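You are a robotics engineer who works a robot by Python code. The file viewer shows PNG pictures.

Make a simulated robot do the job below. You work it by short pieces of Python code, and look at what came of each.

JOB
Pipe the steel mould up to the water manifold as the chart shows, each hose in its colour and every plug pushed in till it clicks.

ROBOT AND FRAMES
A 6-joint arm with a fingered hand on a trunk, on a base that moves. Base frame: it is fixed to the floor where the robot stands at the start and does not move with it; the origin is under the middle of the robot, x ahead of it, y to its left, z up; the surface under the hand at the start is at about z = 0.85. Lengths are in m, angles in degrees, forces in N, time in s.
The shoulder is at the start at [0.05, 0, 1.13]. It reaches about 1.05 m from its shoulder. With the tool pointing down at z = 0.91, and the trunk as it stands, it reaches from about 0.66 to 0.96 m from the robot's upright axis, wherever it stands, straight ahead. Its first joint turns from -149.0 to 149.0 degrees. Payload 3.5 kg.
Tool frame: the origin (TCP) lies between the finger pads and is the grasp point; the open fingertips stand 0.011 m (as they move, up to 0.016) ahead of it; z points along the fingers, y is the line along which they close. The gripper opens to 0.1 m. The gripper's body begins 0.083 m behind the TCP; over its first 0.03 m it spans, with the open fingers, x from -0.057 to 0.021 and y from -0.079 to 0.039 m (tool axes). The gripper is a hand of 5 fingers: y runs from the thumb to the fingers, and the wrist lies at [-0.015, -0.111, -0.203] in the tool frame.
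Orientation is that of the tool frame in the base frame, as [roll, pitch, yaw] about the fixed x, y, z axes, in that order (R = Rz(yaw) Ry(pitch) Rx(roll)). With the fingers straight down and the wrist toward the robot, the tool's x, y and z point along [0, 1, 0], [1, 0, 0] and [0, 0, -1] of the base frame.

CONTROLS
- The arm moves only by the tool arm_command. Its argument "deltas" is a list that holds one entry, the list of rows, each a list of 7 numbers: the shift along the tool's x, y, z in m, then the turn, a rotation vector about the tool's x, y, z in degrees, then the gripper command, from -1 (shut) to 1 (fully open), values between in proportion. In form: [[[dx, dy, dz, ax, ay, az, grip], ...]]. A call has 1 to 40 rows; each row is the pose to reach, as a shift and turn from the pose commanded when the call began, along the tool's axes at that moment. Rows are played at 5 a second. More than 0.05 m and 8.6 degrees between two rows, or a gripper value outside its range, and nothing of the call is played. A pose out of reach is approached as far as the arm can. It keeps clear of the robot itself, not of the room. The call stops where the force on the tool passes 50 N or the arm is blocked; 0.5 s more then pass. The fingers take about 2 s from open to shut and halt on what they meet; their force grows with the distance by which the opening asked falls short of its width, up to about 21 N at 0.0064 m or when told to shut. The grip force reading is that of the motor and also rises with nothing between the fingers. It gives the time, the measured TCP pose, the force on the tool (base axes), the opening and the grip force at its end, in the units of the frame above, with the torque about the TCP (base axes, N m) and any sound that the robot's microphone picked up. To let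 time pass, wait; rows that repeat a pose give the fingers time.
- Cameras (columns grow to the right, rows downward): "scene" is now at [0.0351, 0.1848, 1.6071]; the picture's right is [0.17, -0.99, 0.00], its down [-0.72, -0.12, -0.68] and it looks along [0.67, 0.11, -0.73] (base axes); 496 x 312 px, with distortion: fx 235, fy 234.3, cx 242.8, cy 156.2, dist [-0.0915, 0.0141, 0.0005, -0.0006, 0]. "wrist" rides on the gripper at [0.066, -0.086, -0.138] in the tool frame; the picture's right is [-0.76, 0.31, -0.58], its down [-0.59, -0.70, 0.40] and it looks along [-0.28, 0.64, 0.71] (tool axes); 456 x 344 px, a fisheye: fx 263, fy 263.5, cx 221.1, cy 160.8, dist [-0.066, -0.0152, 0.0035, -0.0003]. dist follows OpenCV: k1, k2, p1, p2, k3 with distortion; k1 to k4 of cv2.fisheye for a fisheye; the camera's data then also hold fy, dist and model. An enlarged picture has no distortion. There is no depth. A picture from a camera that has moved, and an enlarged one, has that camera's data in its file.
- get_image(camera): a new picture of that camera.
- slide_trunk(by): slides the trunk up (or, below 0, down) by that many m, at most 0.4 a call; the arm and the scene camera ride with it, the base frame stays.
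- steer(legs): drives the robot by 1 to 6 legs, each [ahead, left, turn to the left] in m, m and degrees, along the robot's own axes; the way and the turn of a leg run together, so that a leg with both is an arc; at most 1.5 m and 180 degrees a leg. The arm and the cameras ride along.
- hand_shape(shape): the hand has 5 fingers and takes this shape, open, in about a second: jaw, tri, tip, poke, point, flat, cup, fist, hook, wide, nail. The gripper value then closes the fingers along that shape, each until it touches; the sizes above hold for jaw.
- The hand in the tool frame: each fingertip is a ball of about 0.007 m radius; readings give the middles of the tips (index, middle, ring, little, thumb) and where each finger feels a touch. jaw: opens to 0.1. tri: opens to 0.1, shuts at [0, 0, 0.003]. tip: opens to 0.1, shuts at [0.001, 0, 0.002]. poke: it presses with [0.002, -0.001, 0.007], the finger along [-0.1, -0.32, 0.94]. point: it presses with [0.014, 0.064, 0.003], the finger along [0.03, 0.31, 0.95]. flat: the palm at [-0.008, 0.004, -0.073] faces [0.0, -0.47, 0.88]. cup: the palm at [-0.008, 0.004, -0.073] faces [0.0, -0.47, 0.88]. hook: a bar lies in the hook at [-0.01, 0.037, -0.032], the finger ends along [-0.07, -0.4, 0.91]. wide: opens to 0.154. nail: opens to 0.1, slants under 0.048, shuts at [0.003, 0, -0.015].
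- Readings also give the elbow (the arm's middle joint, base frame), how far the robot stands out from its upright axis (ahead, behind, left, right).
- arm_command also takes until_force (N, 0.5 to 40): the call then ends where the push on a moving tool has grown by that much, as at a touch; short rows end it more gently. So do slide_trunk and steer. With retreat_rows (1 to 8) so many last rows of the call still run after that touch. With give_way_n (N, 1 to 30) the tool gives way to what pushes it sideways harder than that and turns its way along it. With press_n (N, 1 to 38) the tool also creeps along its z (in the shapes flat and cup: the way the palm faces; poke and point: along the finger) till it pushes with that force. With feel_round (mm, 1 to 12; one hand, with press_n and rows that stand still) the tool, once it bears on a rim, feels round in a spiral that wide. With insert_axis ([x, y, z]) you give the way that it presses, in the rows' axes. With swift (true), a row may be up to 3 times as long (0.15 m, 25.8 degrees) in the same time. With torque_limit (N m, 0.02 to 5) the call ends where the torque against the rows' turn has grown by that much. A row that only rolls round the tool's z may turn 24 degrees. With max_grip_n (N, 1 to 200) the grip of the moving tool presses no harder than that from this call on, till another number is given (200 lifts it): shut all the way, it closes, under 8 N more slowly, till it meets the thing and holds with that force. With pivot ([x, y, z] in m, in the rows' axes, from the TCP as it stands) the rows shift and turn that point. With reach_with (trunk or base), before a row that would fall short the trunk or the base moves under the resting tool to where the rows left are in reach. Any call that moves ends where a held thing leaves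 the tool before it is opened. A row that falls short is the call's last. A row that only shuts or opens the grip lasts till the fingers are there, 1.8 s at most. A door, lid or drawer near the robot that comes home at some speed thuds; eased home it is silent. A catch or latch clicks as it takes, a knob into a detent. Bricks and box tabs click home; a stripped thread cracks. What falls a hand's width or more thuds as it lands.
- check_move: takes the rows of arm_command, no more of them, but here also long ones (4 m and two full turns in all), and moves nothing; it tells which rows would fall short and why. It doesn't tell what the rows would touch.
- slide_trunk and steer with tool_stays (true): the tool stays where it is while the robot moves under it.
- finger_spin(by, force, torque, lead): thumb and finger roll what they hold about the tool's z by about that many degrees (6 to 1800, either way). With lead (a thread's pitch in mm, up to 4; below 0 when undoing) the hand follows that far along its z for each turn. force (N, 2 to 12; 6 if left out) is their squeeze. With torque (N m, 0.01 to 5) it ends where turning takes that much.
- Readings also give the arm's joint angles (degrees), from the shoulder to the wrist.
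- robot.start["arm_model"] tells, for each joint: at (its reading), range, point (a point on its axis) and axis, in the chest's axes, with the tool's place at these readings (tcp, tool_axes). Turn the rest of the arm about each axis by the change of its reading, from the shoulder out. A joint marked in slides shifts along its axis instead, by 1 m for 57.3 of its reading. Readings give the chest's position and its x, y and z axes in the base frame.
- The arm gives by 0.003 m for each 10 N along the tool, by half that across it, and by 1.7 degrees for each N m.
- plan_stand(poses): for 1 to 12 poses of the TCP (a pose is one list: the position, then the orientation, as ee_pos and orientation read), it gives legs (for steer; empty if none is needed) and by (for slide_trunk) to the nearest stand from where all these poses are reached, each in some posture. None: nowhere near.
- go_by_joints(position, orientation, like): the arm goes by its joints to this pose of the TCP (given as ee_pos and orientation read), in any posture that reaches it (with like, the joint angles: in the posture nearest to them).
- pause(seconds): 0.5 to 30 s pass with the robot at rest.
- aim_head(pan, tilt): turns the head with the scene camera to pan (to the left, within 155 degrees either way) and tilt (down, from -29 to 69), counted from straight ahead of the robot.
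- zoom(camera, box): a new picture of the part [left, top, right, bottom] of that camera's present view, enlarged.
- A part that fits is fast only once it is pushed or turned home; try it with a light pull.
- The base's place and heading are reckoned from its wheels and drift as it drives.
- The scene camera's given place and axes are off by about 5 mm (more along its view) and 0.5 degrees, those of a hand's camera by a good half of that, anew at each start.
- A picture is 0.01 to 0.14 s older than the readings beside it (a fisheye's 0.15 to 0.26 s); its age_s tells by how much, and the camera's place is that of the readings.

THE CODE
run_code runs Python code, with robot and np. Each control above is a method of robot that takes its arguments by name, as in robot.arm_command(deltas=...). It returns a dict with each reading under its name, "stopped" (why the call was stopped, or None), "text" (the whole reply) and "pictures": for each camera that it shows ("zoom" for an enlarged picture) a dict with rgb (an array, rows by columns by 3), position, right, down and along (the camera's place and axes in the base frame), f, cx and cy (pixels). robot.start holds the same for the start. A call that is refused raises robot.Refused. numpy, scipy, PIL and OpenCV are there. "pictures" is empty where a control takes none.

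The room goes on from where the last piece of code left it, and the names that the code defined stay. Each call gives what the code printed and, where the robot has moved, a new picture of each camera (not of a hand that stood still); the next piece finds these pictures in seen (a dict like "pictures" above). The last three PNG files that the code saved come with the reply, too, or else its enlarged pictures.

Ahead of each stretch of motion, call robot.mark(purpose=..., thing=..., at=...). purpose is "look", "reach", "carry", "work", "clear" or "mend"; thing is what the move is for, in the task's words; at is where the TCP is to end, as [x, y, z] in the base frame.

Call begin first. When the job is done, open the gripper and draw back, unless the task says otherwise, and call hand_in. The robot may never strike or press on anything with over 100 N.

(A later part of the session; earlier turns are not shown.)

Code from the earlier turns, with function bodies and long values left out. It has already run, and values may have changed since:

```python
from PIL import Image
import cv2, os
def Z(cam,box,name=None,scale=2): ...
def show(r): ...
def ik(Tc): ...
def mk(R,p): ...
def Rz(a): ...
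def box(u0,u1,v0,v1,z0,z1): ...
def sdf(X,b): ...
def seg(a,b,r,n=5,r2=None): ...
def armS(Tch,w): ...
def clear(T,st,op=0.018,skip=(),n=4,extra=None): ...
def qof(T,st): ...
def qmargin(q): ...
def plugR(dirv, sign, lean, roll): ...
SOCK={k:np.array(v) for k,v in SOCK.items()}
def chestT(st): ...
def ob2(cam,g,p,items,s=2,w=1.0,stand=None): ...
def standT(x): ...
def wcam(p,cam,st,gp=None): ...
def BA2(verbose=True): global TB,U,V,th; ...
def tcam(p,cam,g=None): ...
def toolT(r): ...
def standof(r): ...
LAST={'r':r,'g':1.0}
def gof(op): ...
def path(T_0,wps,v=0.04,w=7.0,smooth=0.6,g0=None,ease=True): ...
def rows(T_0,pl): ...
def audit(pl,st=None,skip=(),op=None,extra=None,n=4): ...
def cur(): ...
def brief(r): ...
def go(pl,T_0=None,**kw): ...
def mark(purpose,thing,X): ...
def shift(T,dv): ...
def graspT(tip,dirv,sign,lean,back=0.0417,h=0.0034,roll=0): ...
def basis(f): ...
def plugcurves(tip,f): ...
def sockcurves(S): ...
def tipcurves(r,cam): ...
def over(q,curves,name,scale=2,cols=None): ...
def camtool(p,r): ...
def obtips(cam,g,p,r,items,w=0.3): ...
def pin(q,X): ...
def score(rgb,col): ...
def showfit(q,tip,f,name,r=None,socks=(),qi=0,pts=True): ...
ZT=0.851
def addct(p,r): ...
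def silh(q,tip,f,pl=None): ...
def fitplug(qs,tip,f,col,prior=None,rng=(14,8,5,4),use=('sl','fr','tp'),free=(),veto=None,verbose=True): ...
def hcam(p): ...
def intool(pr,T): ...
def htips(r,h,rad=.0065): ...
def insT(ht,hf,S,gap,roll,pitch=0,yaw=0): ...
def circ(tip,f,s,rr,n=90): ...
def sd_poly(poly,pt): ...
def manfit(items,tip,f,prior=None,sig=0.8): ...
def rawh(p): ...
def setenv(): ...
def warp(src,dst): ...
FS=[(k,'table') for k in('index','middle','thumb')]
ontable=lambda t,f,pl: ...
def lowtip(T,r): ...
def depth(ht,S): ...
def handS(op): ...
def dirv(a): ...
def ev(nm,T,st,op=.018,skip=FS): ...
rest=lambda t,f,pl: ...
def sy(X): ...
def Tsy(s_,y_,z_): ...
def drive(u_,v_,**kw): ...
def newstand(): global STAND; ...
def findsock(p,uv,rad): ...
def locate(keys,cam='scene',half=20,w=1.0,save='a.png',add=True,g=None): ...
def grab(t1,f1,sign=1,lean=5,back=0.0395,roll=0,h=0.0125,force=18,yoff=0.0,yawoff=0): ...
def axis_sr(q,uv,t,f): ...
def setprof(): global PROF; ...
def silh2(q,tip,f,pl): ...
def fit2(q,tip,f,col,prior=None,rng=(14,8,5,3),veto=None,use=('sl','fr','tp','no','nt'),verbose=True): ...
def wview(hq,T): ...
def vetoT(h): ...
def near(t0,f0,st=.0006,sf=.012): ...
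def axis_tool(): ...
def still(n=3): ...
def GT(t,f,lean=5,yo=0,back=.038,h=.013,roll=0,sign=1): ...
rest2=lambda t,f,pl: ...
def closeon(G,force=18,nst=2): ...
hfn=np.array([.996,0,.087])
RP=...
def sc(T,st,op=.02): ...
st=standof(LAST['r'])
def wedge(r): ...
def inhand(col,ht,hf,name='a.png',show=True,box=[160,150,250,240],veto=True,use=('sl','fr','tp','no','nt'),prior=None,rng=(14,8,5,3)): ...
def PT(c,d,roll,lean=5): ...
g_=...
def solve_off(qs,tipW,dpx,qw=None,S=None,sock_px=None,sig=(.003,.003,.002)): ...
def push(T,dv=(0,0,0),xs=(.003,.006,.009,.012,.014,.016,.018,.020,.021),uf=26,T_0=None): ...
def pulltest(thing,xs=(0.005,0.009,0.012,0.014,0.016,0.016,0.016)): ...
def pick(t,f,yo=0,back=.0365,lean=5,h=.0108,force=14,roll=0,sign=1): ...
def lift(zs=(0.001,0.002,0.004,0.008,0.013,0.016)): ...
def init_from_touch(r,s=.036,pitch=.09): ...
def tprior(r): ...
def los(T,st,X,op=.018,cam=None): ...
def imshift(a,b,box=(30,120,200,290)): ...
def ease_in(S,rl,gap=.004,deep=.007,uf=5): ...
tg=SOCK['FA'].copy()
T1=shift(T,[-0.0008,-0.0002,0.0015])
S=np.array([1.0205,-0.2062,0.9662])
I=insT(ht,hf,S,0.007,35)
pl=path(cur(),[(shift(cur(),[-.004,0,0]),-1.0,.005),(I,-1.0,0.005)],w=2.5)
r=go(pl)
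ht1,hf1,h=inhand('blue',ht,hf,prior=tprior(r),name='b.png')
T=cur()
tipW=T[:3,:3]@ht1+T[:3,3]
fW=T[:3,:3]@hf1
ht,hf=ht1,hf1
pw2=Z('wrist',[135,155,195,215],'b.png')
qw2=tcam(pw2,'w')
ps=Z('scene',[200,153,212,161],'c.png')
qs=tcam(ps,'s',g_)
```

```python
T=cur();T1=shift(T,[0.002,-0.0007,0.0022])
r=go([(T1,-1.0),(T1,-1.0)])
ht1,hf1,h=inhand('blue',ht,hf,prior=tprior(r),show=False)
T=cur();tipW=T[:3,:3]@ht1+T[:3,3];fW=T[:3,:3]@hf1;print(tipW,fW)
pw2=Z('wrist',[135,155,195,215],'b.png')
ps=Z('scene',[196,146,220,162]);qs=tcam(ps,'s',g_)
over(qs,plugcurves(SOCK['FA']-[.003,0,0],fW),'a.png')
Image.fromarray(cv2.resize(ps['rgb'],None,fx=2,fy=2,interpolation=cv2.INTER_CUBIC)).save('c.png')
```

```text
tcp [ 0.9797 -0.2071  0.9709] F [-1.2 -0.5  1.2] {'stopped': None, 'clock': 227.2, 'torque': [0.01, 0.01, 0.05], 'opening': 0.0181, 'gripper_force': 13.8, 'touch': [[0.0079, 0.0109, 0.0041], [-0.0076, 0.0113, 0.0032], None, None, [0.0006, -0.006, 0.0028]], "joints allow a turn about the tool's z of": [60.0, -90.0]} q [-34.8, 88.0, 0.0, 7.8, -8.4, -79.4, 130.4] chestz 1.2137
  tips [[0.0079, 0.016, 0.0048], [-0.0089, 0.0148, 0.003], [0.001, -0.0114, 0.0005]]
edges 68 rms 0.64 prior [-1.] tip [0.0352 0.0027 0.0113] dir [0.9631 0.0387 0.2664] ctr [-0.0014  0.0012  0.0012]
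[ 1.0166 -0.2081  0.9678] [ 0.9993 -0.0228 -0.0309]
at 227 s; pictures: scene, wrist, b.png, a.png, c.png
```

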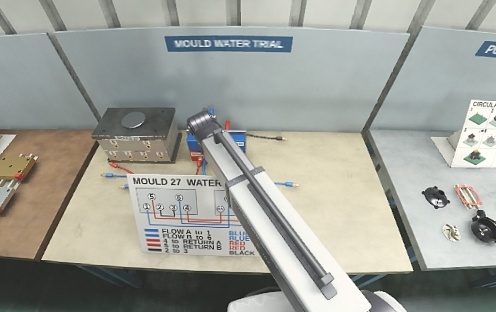

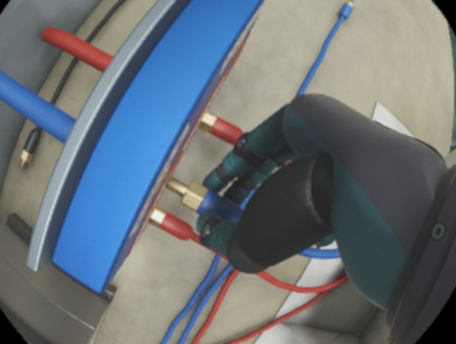

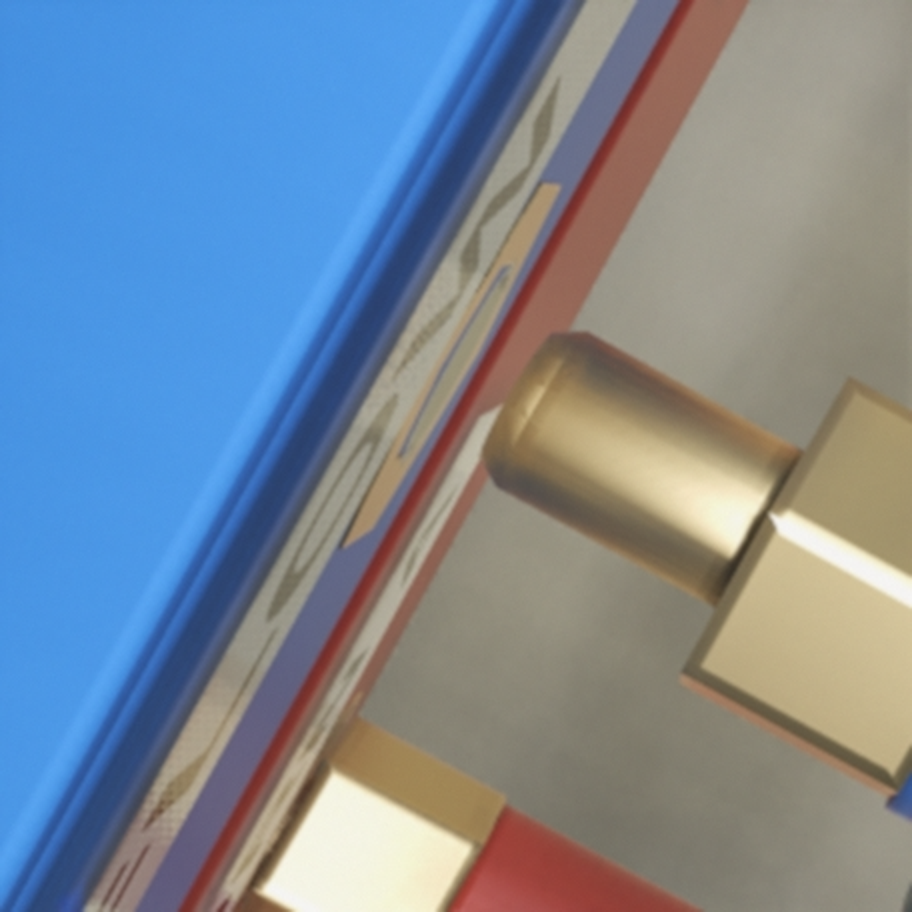

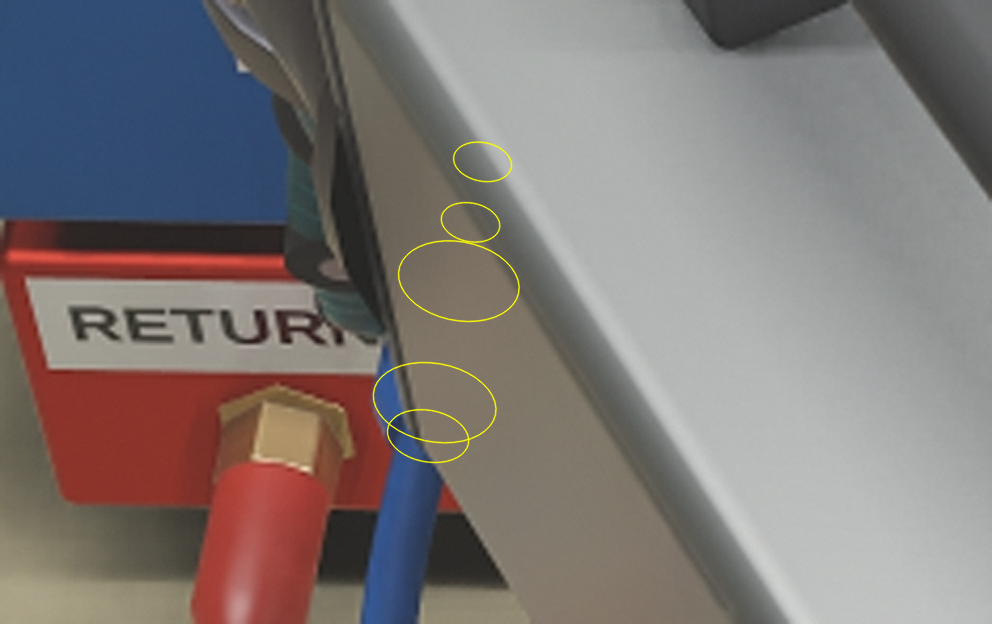

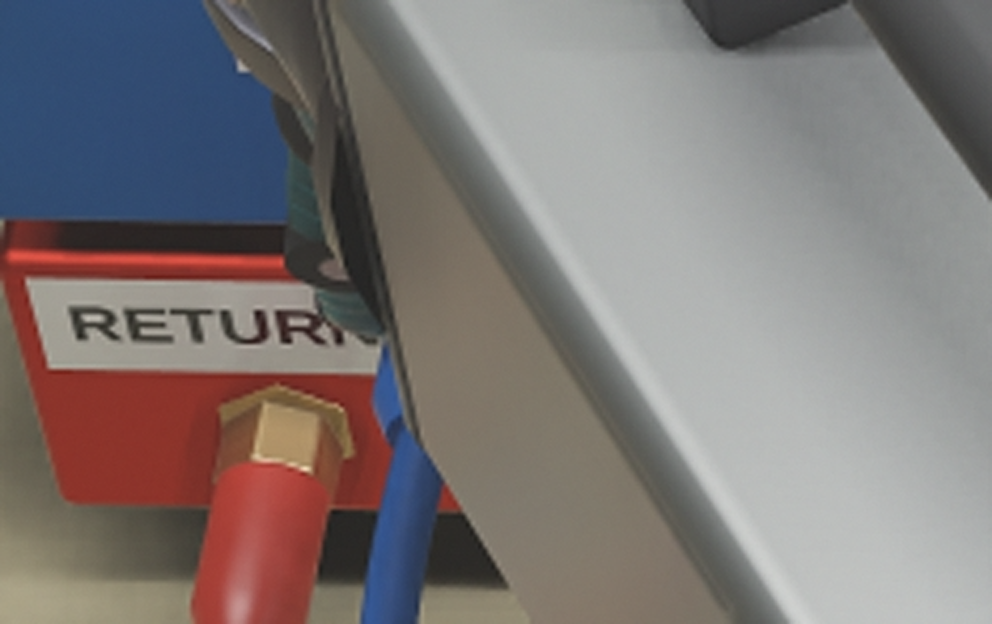

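```python
ht,hf=ht1,hf1
mark('work','blue hose plug into FLOW A',cur()[:3,3]+[.017,0,0])
T=cur();T1=shift(T,[0,0.0001,0.0007])
pl=[(shift(T1,[0.0015*k,0,0]),-1.0) for k in range(1,8)]
r=go(pl,until_force=4.5,max_grip_n=18);wedge(r);print('moved',cur()[:3,3]-T[:3,3])
pw2=Z('wrist',[135,155,215,235],'b.png')
ps=Z('scene',[196,146,220,162],'a.png')
```

```text
tcp [ 0.9884 -0.2055  0.9732] F [-1.5 -0.7 -0.1] {'stopped': "stopped in row 7: the force on the tool changed by as much as was asked; the commanded pose now lies on the row's line, as far along as the tool got", 'clock': 229.2, 'torque': [0.01, 0.03, -0.01], 'opening': 0.0156, 'gripper_force': 18.2, 'touch': [[0.0088, 0.0118, 0.0037], [-0.0094, 0.0117, 0.0035], None, None, [0.0006, -0.0058, 0.0026]], "joints allow a turn about the tool's z of": [60.0, -90.0], 'stopped in row 7': "the force on the tool changed by as much as was asked; the commanded pose now lies on the row's line, as far along as the tool got"} q [-34.5, 88.1, 0.0, 8.2, -8.3, -79.4, 130.1] chestz 1.2137
  tips [[0.009, 0.0154, 0.0042], [-0.0089, 0.0154, 0.0024], [0.0013, -0.0109, 0.0013]]
  touch-tip mm [[-0.2, -3.6, -0.5], [-0.5, -3.7, 1.1], [-0.7, 5.1, 1.3]]
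moved [0.0087 0.0016 0.0023]
at 229 s; pictures: scene, wrist, b.png, a.png
```

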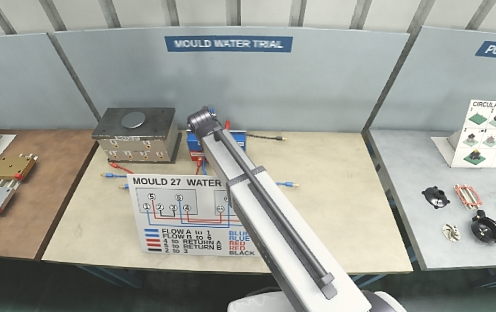

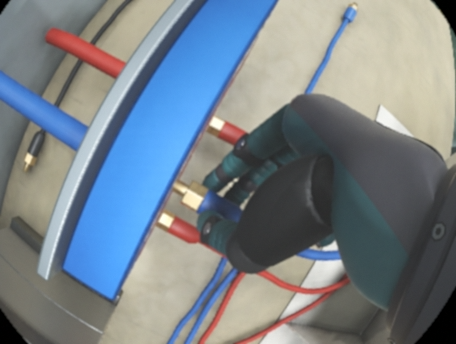

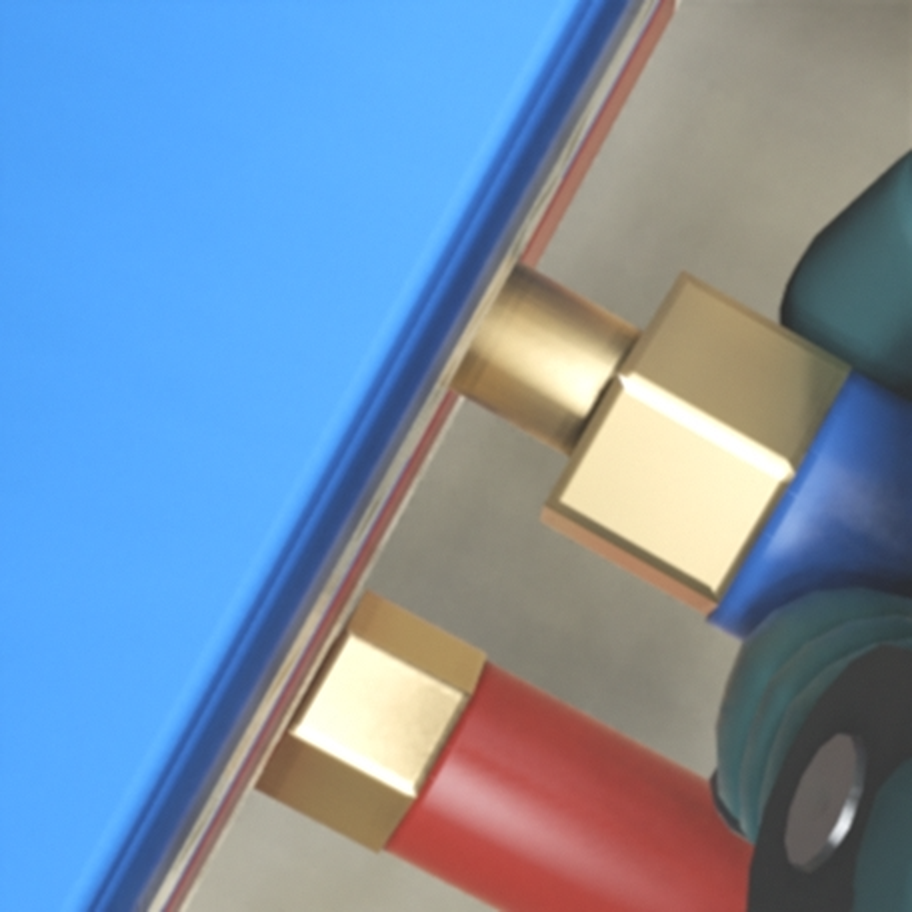

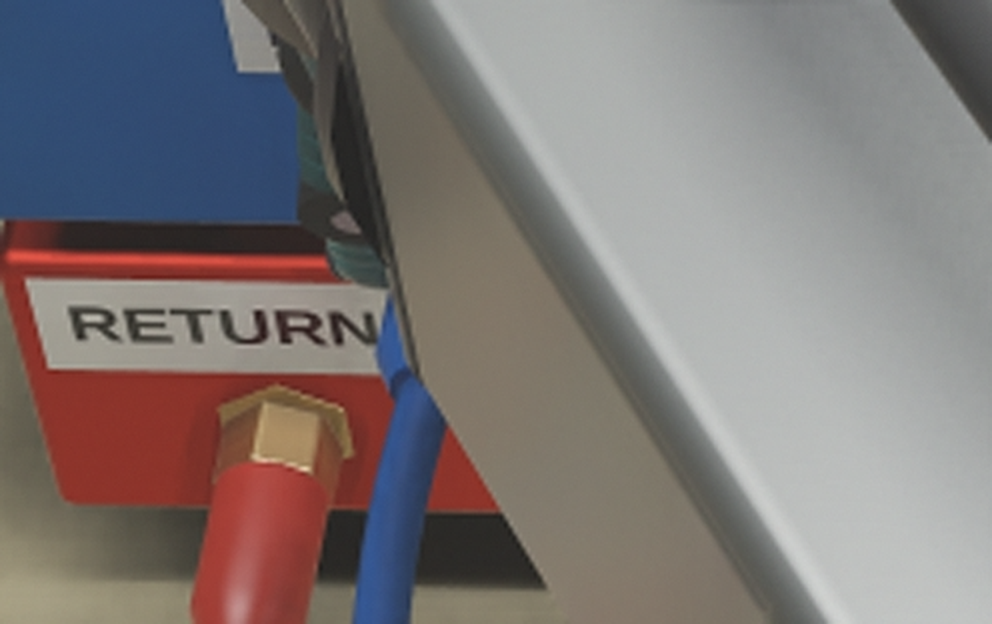

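```python
r=push(cur(),(0,0,-0.0015),xs=(.003,.006,.009,.012,.014,.016,.018,.020))
if r.get('heard'): r=pulltest('blue plug in FLOW A')
pw2=Z('wrist',[135,155,215,235],'b.png')
```

```text
tcp [ 1.0001 -0.2064  0.9711] F [-18.2  -3.1   0.2] {'stopped': None, 'clock': 231.2, 'torque': [-0.02, 0.11, -0.04], 'opening': 0.0165, 'gripper_force': 21.0, 'touch': [[0.0081, 0.0126, 0.0036], [-0.01, 0.0116, 0.0047], None, None, [-0.003, -0.005, 0.002]], "joints allow a turn about the tool's z of": [60.0, -90.0], 'heard': 'snap'} q [-33.6, 88.0, 0.0, 9.0, -8.0, -79.7, 129.2] chestz 1.2141
  tips [[0.008, 0.0164, 0.0039], [-0.0099, 0.0162, 0.0026], [-0.0035, -0.0102, 0.0004]]
  touch-tip mm [[0.1, -3.8, -0.3], [-0.1, -4.6, 2.1], [0.5, 5.2, 1.6]]
HEARD snap
tcp [ 0.9965 -0.2062  0.9692] F [10.8 -0.3  2.1] {'stopped': None, 'clock': 232.8, 'mean force': [10.25, 0.04, 1.06], 'torque': [-0.01, -0.09, 0.02], 'opening': 0.0158, 'gripper_force': 20.6, 'touch': [[0.009, 0.0115, 0.004], [-0.0092, 0.0109, 0.0043], None, None, [-0.0008, -0.0058, 0.0026]], "joints allow a turn about the tool's z of": [60.0, -90.0]} q [-34.2, 88.0, 0.0, 8.4, -8.7, -78.7, 130.0] chestz 1.2146
  tips [[0.0094, 0.0157, 0.0042], [-0.0089, 0.0145, 0.0029], [0.0013, -0.0117, 0.0014]]
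PULL [10.2 -0.5  1.1]
at 233 s; pictures: scene, wrist, b.png
```

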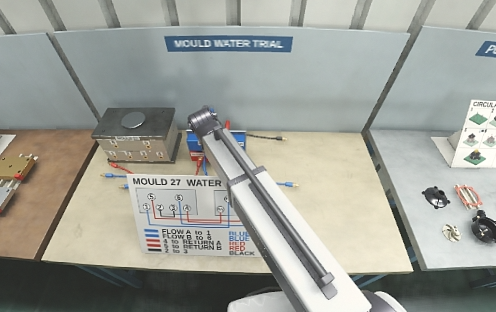

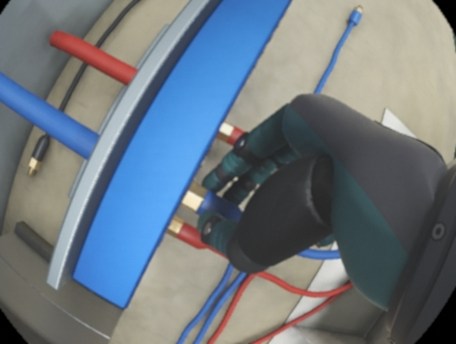

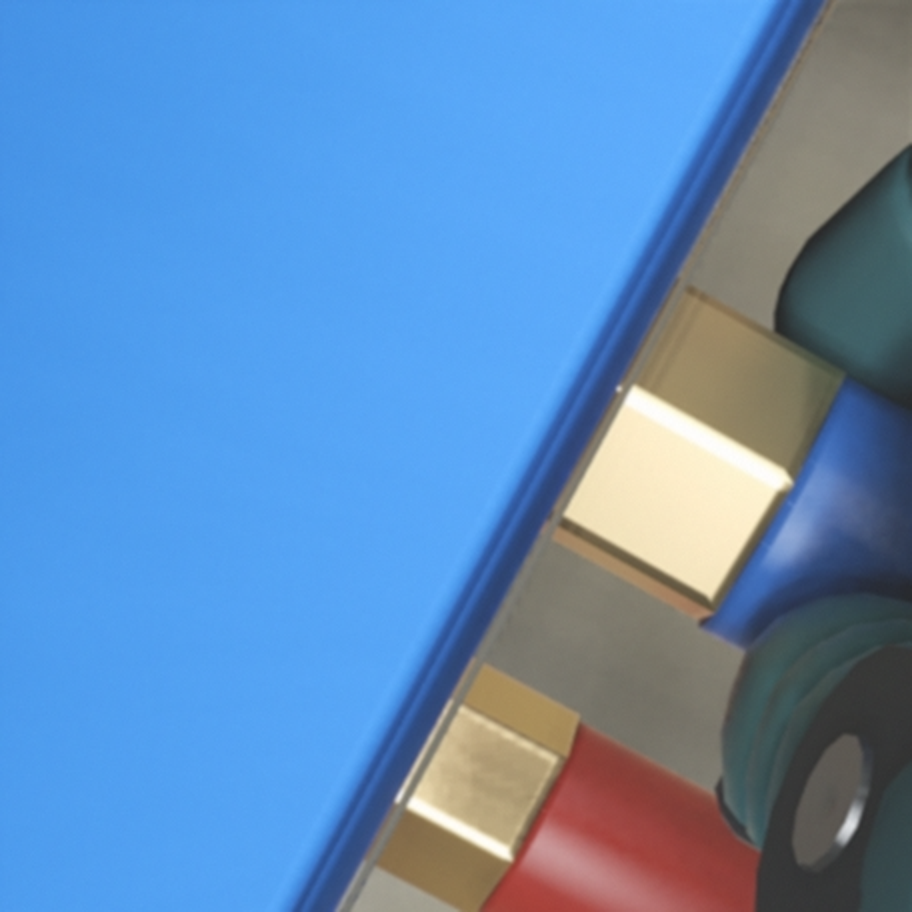

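```python
T=LAST['cmd'].copy();Tn=shift(T,[0.005,0,0]);g=gof(0.032)
t1,f1=RP['B2'];c1=t1-f1*.0365
for c_,d_,ro,z_ in ((c1,-78,0,0),(c1,-75,0,0),(c1,-75,3,0.028),(c1+[.05,.005,0],-74,0,0),(c1+[.05,.005,0],-70,0,0),(c1+[.05,.005,0],-70,0,0.016)):
    Tt=PT([c_[0],c_[1],ZT+.011+z_],d_,ro);print(d_,ro,z_,qof(Tt,st).round(1),clear(Tt,st,op=.04,n=2,skip=FS))
H=PT([c1[0],c1[1],ZT+.011+.03],-75,4)
W1=shift(Tn,-Tn[:3,2]*0.035+[-.004,0,0]);W2=PT([0.965,-0.40,1.0],-15,35);W3=PT([0.93,-0.52,0.95],-55,15)
plA=[(Tn,-1.0),(Tn,g)]+path(Tn,[(W1,g,0.02)],g0=g)
g2=gof(0.04)
plB=path(W1,[(W2,g),(W3,g2),(H,g2,0.03)],v=0.045,w=8,g0=g)
audit(plA+plB,n=5)
```

```text
-78 0 0 [  -8.9   76.7    0.    10.    -8.9 -112.9  173.9] [(0.0354, 'ring', 'table'), (0.0406, 'boom', 'chart')]
-75 0 0 [  -9.4   76.6    0.     9.9  -10.5 -112.5  171.3] [(0.0354, 'ring', 'table'), (0.037, 'boom', 'chart')]
-75 3 0.028 [  -9.2   79.3    0.     8.9  -10.1 -112.2  171.1] [(0.0383, 'boom', 'chart'), (0.0626, 'ring', 'table')]
-74 0 0 [  -9.6   77.5    0.    12.7  -11.1 -113.2  170.2] [(0.0354, 'ring', 'table'), (0.0363, 'boom', 'chart')]
-70 0 0 [ -10.1   77.5    0.    12.4  -13.2 -112.5  166.7] [(0.0321, 'boom', 'chart'), (0.0354, 'ring', 'table')]
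-70 0 0.016 [ -10.1   78.8    0.    12.3  -13.3 -113.7  166.4] [(0.0315, 'boom', 'chart'), (0.0514, 'ring', 'table')]
21 rows; clear [(0.0066, 0, ('index', 'man')), (0.0136, 0, ('thumb', 'man')), (0.024, 0, ('middle', 'man')), (0.0276, 17, ('boom', 'chart')), (0.0289, 20, ('middle', 'table'))]
 qmin [ -34.   80.    0.    4.  -13. -111.  123.] qmax [ -9.  91.   0.   9.  -4. -79. 171.] maxstep [4. 2. 0. 1. 2. 3. 6.]
at 233 s; pictures: none, as the robot has not moved
```

```python
H=PT([c1[0]-.002,c1[1],ZT+.011+.03],-72,4)
plB=path(W1,[(W2,g),(W3,g2),(H,g2,0.03)],v=0.045,w=8,g0=g)
mark('clear','blue hose at FLOW A',W1[:3,3])
r=go(plA,T_0=T,max_grip_n=14)
mark('reach','plug of the second blue hose',[c1[0],c1[1],ZT+.013])
r=go(path(cur(),[(W2,g),(W3,g2),(H,g2,0.03)],v=0.045,w=8))
p=Z('wrist',[130,130,290,290]);q=tcam(p,'w')
t2,f2=fit2(q,t1,f1,'blue',prior=rest2,rng=(16,10,5,3),use=('sl','fr'));showfit(q,t2,f2,'a.png',r=r)
print(t2-t1,np.degrees(np.arctan2(f2[1],f2[0])))
Z('scene',[95,135,315,205],'b.png');
```

```text
tcp [ 0.9833 -0.2249  0.999 ] F [0.7 0.3 0.8] {'stopped': None, 'clock': 235.1, 'torque': [0.01, -0.01, 0.03], 'opening': 0.0336, 'gripper_force': 0.0, "joints allow a turn about the tool's z of": [60.0, -90.0]} q [-33.2, 90.5, 0.0, 7.4, -8.2, -81.4, 128.5] chestz 1.2146
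  tips [[0.0092, 0.0228, 0.0039], [-0.0088, 0.0233, 0.004], [0.0005, -0.0245, 0.0035]]
tcp [ 0.9188 -0.5434  0.8907] F [ 0.  -1.1 -0.4] {'stopped': None, 'clock': 238.4, 'torque': [-0.02, 0.02, 0.05], 'opening': 0.0393, 'gripper_force': 0.1, "joints allow a turn about the tool's z of": [0.0, -90.0]} q [-9.5, 79.3, 0.0, 8.5, -11.2, -110.9, 168.2] chestz 1.214
  tips [[0.0087, 0.0267, 0.0038], [-0.009, 0.0258, 0.0039], [-0.0001, -0.0273, 0.0026]]
edges 48 rms 0.79 prior [-0.3  2.3] tip [ 0.9172 -0.582   0.8604] dir [-0.1079 -0.994   0.0158] ctr [ 0.9213 -0.5442  0.8598]
[ 0.0022 -0.0024  0.0003] -96.19438817857635
at 238 s; pictures: scene, wrist, a.png, b.png
```

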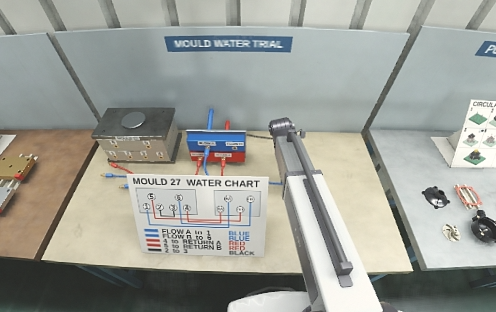

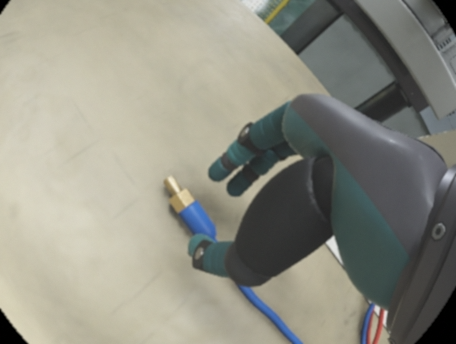

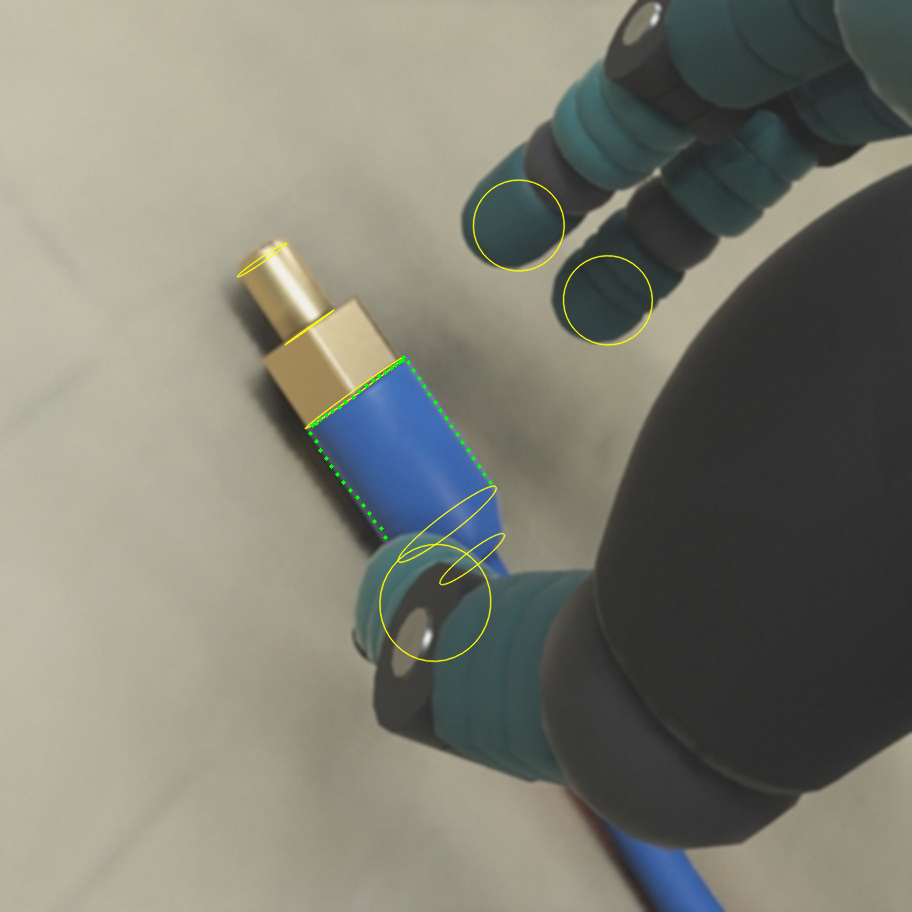

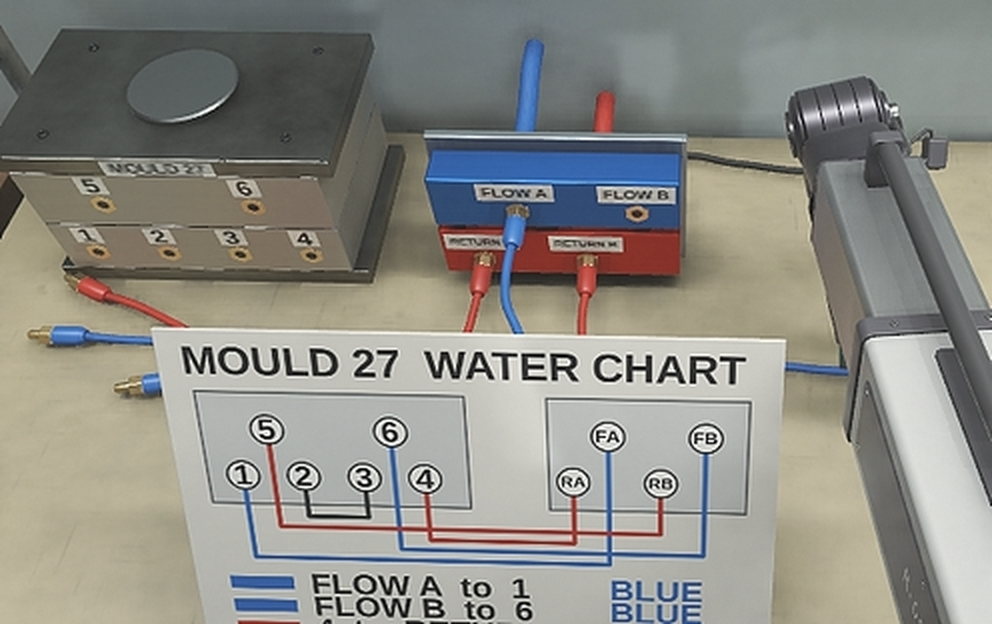

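```python
c=t2-f2*.0365
G0=PT([c[0]-.001,c[1],ZT+.015],-72,0);G1=shift(G0,dirv(8)*0.055)
mark('work','swing the second blue plug into line',G1[:3,3])
pl=path(cur(),[(G0,g2,0.012),(shift(G0,dirv(8)*0.015),g2,0.012),(G1,gof(0.032),0.012)],smooth=0.3)
audit(pl,skip=FS,n=2)
r=go(pl);wedge(r)
p=Z('wrist',[140,140,260,260]);q=tcam(p,'w');T=cur()
t3,f3=fit2(q,T[:3,3]+T[:3,0]*.036+T[:3,1]*.005+[0,0,-.009],dirv(-78),'blue',prior=rest2,rng=(30,20,10,5,3),use=('sl','fr'));showfit(q,t3,f3,'a.png',r=r)
print(np.degrees(np.arctan2(f3[1],f3[0])),'in tool',T[:3,:3].T@(t3-f3*.0365-T[:3,3]))
```

```text
9 rows; clear [(0.034, 8, ('boom', 'chart')), (0.0394, 3, ('ring', 'table'))]
 qmin [ -10.   77.    0.    9.  -12. -113.  168.] qmax [ -10.   79.    0.   13.  -11. -111.  168.] maxstep [0. 1. 0. 1. 0. 1. 0.]
tcp [ 0.9734 -0.5383  0.8662] F [ 0.  -0.9 -0.1] {'stopped': None, 'clock': 240.6, 'torque': [0.0, 0.02, 0.0], 'opening': 0.0321, 'gripper_force': 0.1, "joints allow a turn about the tool's z of": [0.0, -330.0]} q [-9.7, 77.9, 0.0, 12.8, -12.3, -113.3, 168.2] chestz 1.214
  tips [[0.009, 0.0223, 0.0037], [-0.0087, 0.0231, 0.0035], [0.0003, -0.0238, 0.0035]]
  touch-tip mm [None, None, None]
edges 41 rms 0.99 prior [0.3 0.1] tip [ 0.9752 -0.5773  0.8598] dir [ 0.1827 -0.9827 -0.029 ] ctr [ 0.9683 -0.54    0.8609]
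-79.46569951853222 in tool [0.001  0.0057 0.0055]
at 241 s; pictures: scene, wrist, a.png
```

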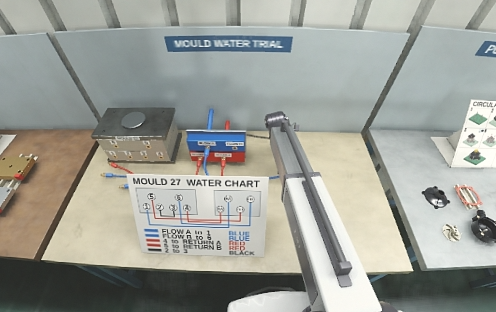

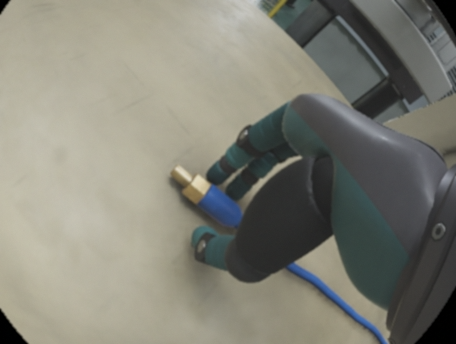

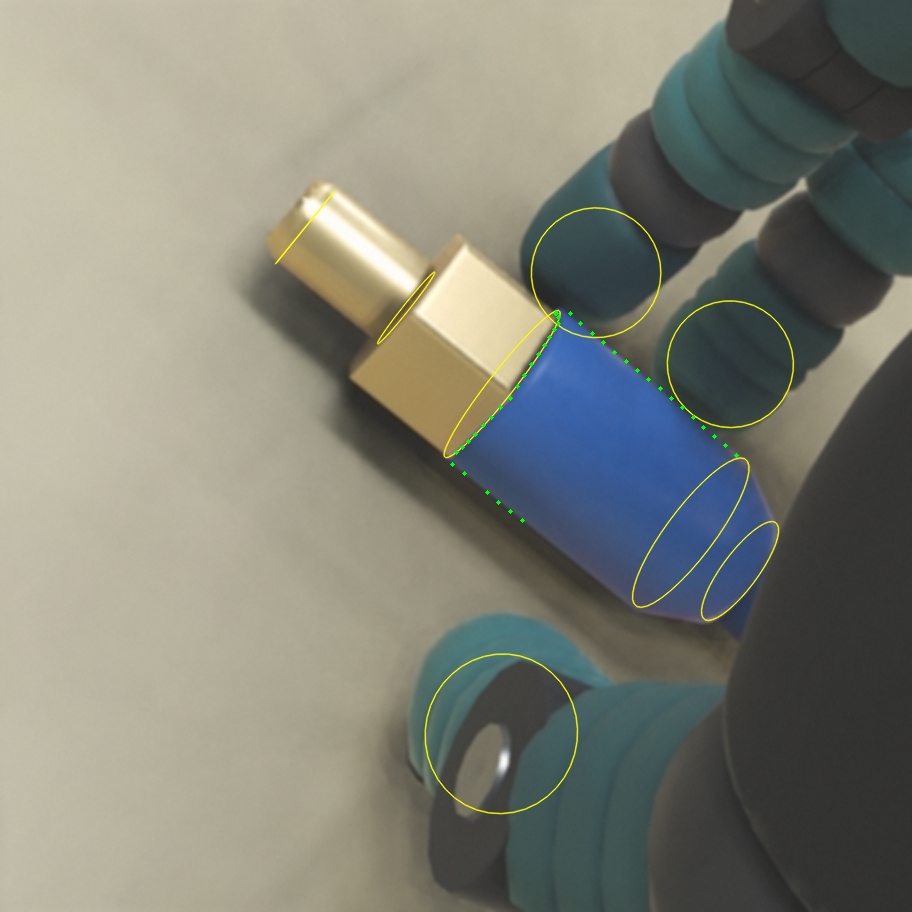

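```python
mark('reach','plug of the second blue hose',[0.969,-0.5405,0.862])
G=GT(t3,f3,5,5.7,back=.0365,h=.0092);print(qof(G,st).round(1))
G=shift(G,-G[:3,1]*0.001)
g=LAST['g']
r=go(path(cur(),[(G,g,0.005)])+[(G,g)]*2);wedge(r)
```

```text
[  -9.3   77.4    0.    12.6  -11.3 -113.   169.8]
tcp [ 0.97   -0.5408  0.8618] F [0.7 0.4 5. ] {'stopped': None, 'clock': 242.3, 'mean force': [0.35, 1.1, 5.46], 'torque': [0.02, 0.12, -0.01], 'opening': 0.0321, 'gripper_force': 0.0, 'touch': [None, [-0.013, 0.0217, 0.0106], None, None, None], "joints allow a turn about the tool's z of": [0.0, -340.0]} q [-9.3, 77.5, 0.0, 12.7, -11.5, -113.2, 169.5] chestz 1.2141
  tips [[0.009, 0.0223, 0.0037], [-0.0092, 0.0207, 0.0032], [0.0003, -0.0238, 0.0035]]
  touch-tip mm [None, [-3.8, 1.0, 7.4], None]
at 242 s; pictures: scene, wrist
```

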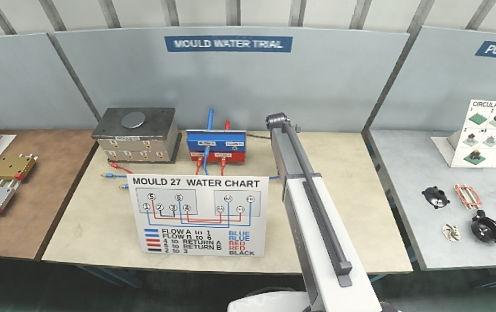

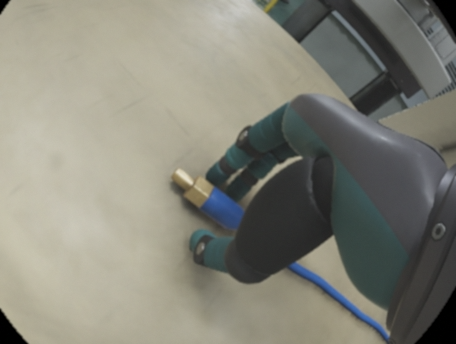

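```python
def close_lift(col,thing,at,dz=0.0008,force=14,zs=(0.001,0.002,0.003,0.006,0.010,0.015,0.018),s=.036):
    T=shift(LAST['cmd'],[0,0,dz])
    r=go([(T,-1.0)]*4,T_0=LAST['cmd'],max_grip_n=force);wedge(r)
    mark('carry',thing,at)
    r=lift(zs)
    tc=r.get('touch')
    if tc and all(tc[i] is not None for i in(0,1,4)): return (r,)+inhand(col,*init_from_touch(r,s),prior=tprior(r),rng=(20,14,8,5,3))
    return (r,)+inhand(col,np.array([s,0,.006]),hfn,rng=(20,14,8,5,3))
r,ht,hf,h=close_lift('blue','blue hose plug to FLOW B',[0.985,-0.316,0.967],zs=(0.001,0.002,0.003,0.006,0.010,0.014))
```

```text
tcp [ 0.9694 -0.5412  0.8616] F [-1.4 -1.1  2.8] {'stopped': None, 'clock': 244.2, 'mean force': [-1.25, -0.44, 3.99], 'torque': [-0.01, 0.04, 0.03], 'opening': 0.0137, 'gripper_force': 14.1, 'touch': [[0.0092, 0.0088, 0.004], [-0.01, 0.0106, 0.0051], None, None, [0.0002, -0.0106, 0.0034]], "joints allow a turn about the tool's z of": [0.0, -340.0]} q [-9.3, 77.5, 0.0, 12.6, -11.6, -113.1, 169.5] chestz 1.214
  tips [[0.0083, 0.0147, 0.0039], [-0.0093, 0.0132, 0.0028], [0.0002, -0.0152, 0.0031]]
  touch-tip mm [[0.9, -5.9, 0.1], [-0.7, -2.6, 2.3], [0.0, 4.6, 0.3]]
tcp [ 0.9708 -0.5407  0.8754] F [-0.3  0.2  0.2] {'stopped': None, 'clock': 245.9, 'torque': [-0.04, 0.01, 0.0], 'opening': 0.0131, 'gripper_force': 14.0, 'touch': [[0.009, 0.0091, 0.0042], [-0.0087, 0.0078, 0.0023], None, None, [0.0008, -0.0095, 0.0035]], "joints allow a turn about the tool's z of": [0.0, -340.0]} q [-9.3, 78.5, 0.0, 12.6, -11.7, -114.0, 169.2] chestz 1.214
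  tips [[0.0085, 0.0132, 0.0039], [-0.0093, 0.0132, 0.0028], [0.0002, -0.0152, 0.0031]]
  touch-tip mm [[0.5, -4.1, 0.3], [0.6, -5.4, -0.5], [0.6, 5.7, 0.4]]
edges 68 rms 1.09 prior [0.9] tip [0.0351 0.0004 0.006 ] dir [0.9948 0.0341 0.0961] ctr [-0.0027 -0.0009  0.0024]
at 246 s; pictures: scene, wrist, a.png
```

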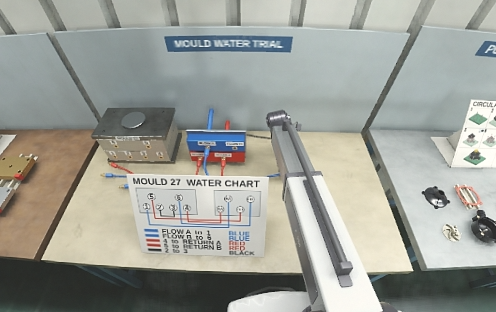

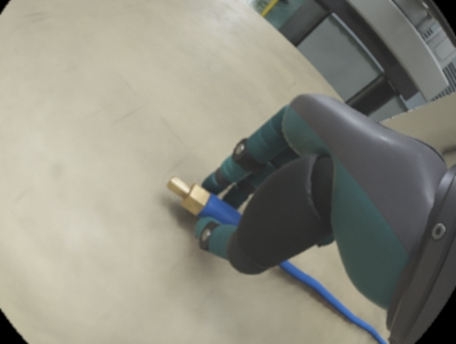

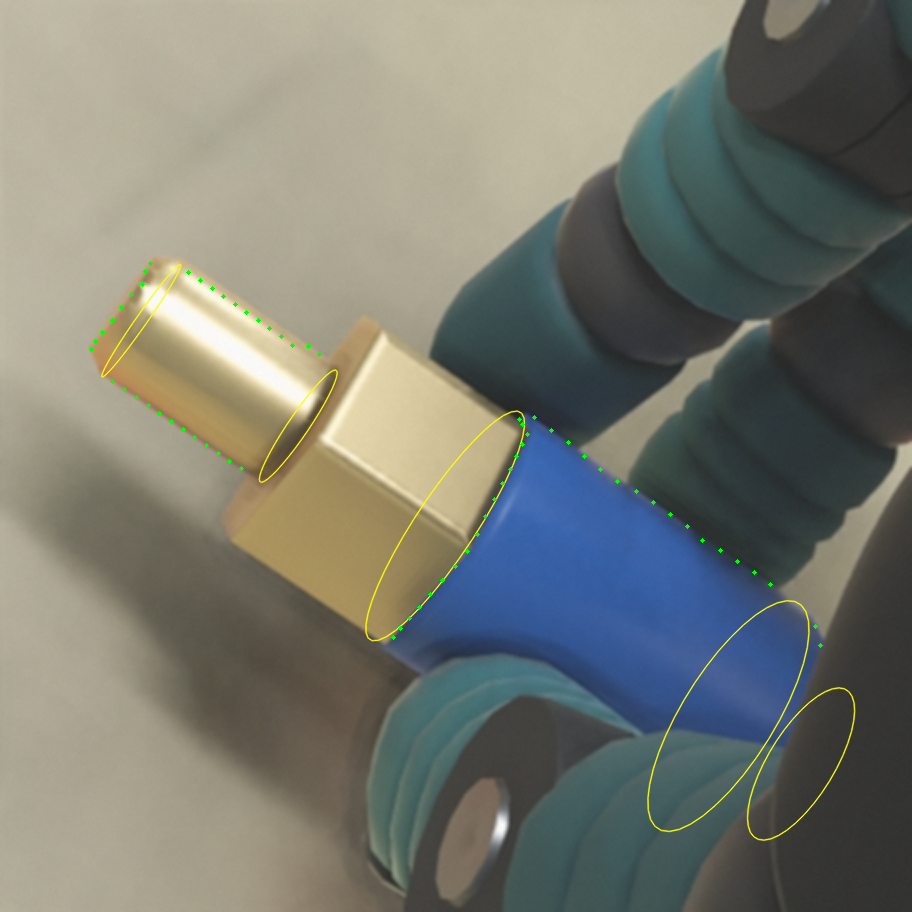

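```python
T=cur()
A1=PT([0.972,-0.53,0.90],-62,10);A2=PT([0.972,-0.49,0.94],-35,28);A3=PT([0.965,-0.41,0.965],-12,55)
S=SOCK['FB']+[0.0015,-0.0015,0.001]
IV=insT(ht,hf,S,0.022,82)
pl=path(T,[(A1,-1.0,0.018),(A2,-1.0),(A3,-1.0),(IV,-1.0,0.022)],v=0.028,w=6);audit(pl,skip=FS,n=4)
print(clear(insT(ht,hf,S,-.02,82),st,n=5),los(IV,st,S-[.023,0,0]))
r=go(pl);wedge(r)
ht1,hf1,h=inhand('blue',ht,hf,prior=tprior(r),name='c.png')
T=cur();tipW=T[:3,:3]@ht1+T[:3,3];fW=T[:3,:3]@hf1;print(tipW,fW)
ps=Z('scene',[221,140,251,160]);qs=tcam(ps,'s',g_)
over(qs,plugcurves(tipW,fW)+sockcurves(SOCK['FB']),'a.png')
pw2=Z('wrist',[110,135,200,225],'b.png');qw2=tcam(pw2,'w');print(pin(qw2,SOCK['FB'])*2+.5,pin(qw2,tipW)*2+.5,qw2['position'])
```

```text
21 rows; clear [(0.024, 4, ('boom', 'chart')), (0.0391, 20, ('index', 'man')), (0.0467, 17, ('thumb', 'man')), (0.051, 0, ('ring', 'table'))]
 qmin [ -12.   78.    0.    3.  -14. -113.   86.] qmax [ -8.  86.   0.  12.  47. -73. 168.] maxstep [1. 2. 0. 1. 6. 3. 5.]
[(-0.0027, 'index', 'man'), (0.0057, 'thumb', 'man'), (0.0161, 'middle', 'man'), (0.0357, 'ring', 'man'), (0.0395, 'index', 'plate')] [(0.005, 'thumb'), (0.022, 'index'), (0.037, 'middle')]
tcp [ 0.964  -0.3201  0.9657] F [0.  0.1 0.6] {'stopped': None, 'clock': 250.6, 'torque': [-0.01, 0.01, 0.04], 'opening': 0.0144, 'gripper_force': 14.1, 'touch': [[0.008, 0.0094, 0.0039], [-0.0082, 0.0082, 0.0021], None, None, [0.0005, -0.0093, 0.0023]], "joints allow a turn about the tool's z of": [80.0, -220.0]} q [-7.9, 78.2, 0.0, 4.2, 46.7, -73.4, 86.3] chestz 1.214
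  tips [[0.0076, 0.0146, 0.0027], [-0.0093, 0.0132, 0.0028], [0.0007, -0.0136, 0.0022]]
  touch-tip mm [[0.4, -5.2, 1.2], [1.1, -5.0, -0.7], [-0.2, 4.3, 0.1]]
edges 68 rms 0.75 prior [-1.1] tip [0.0359 0.0002 0.0067] dir [0.9858 0.0468 0.1615] ctr [-0.0015 -0.0016  0.0005]
[ 1.0004 -0.317   0.9662] [ 0.998   0.0578 -0.025 ]
[[418.4462 288.3279]] [[651.0165 447.217 ]] [ 1.0133 -0.4461  1.0705]
at 251 s; pictures: scene, wrist, c.png, a.png, b.png
```

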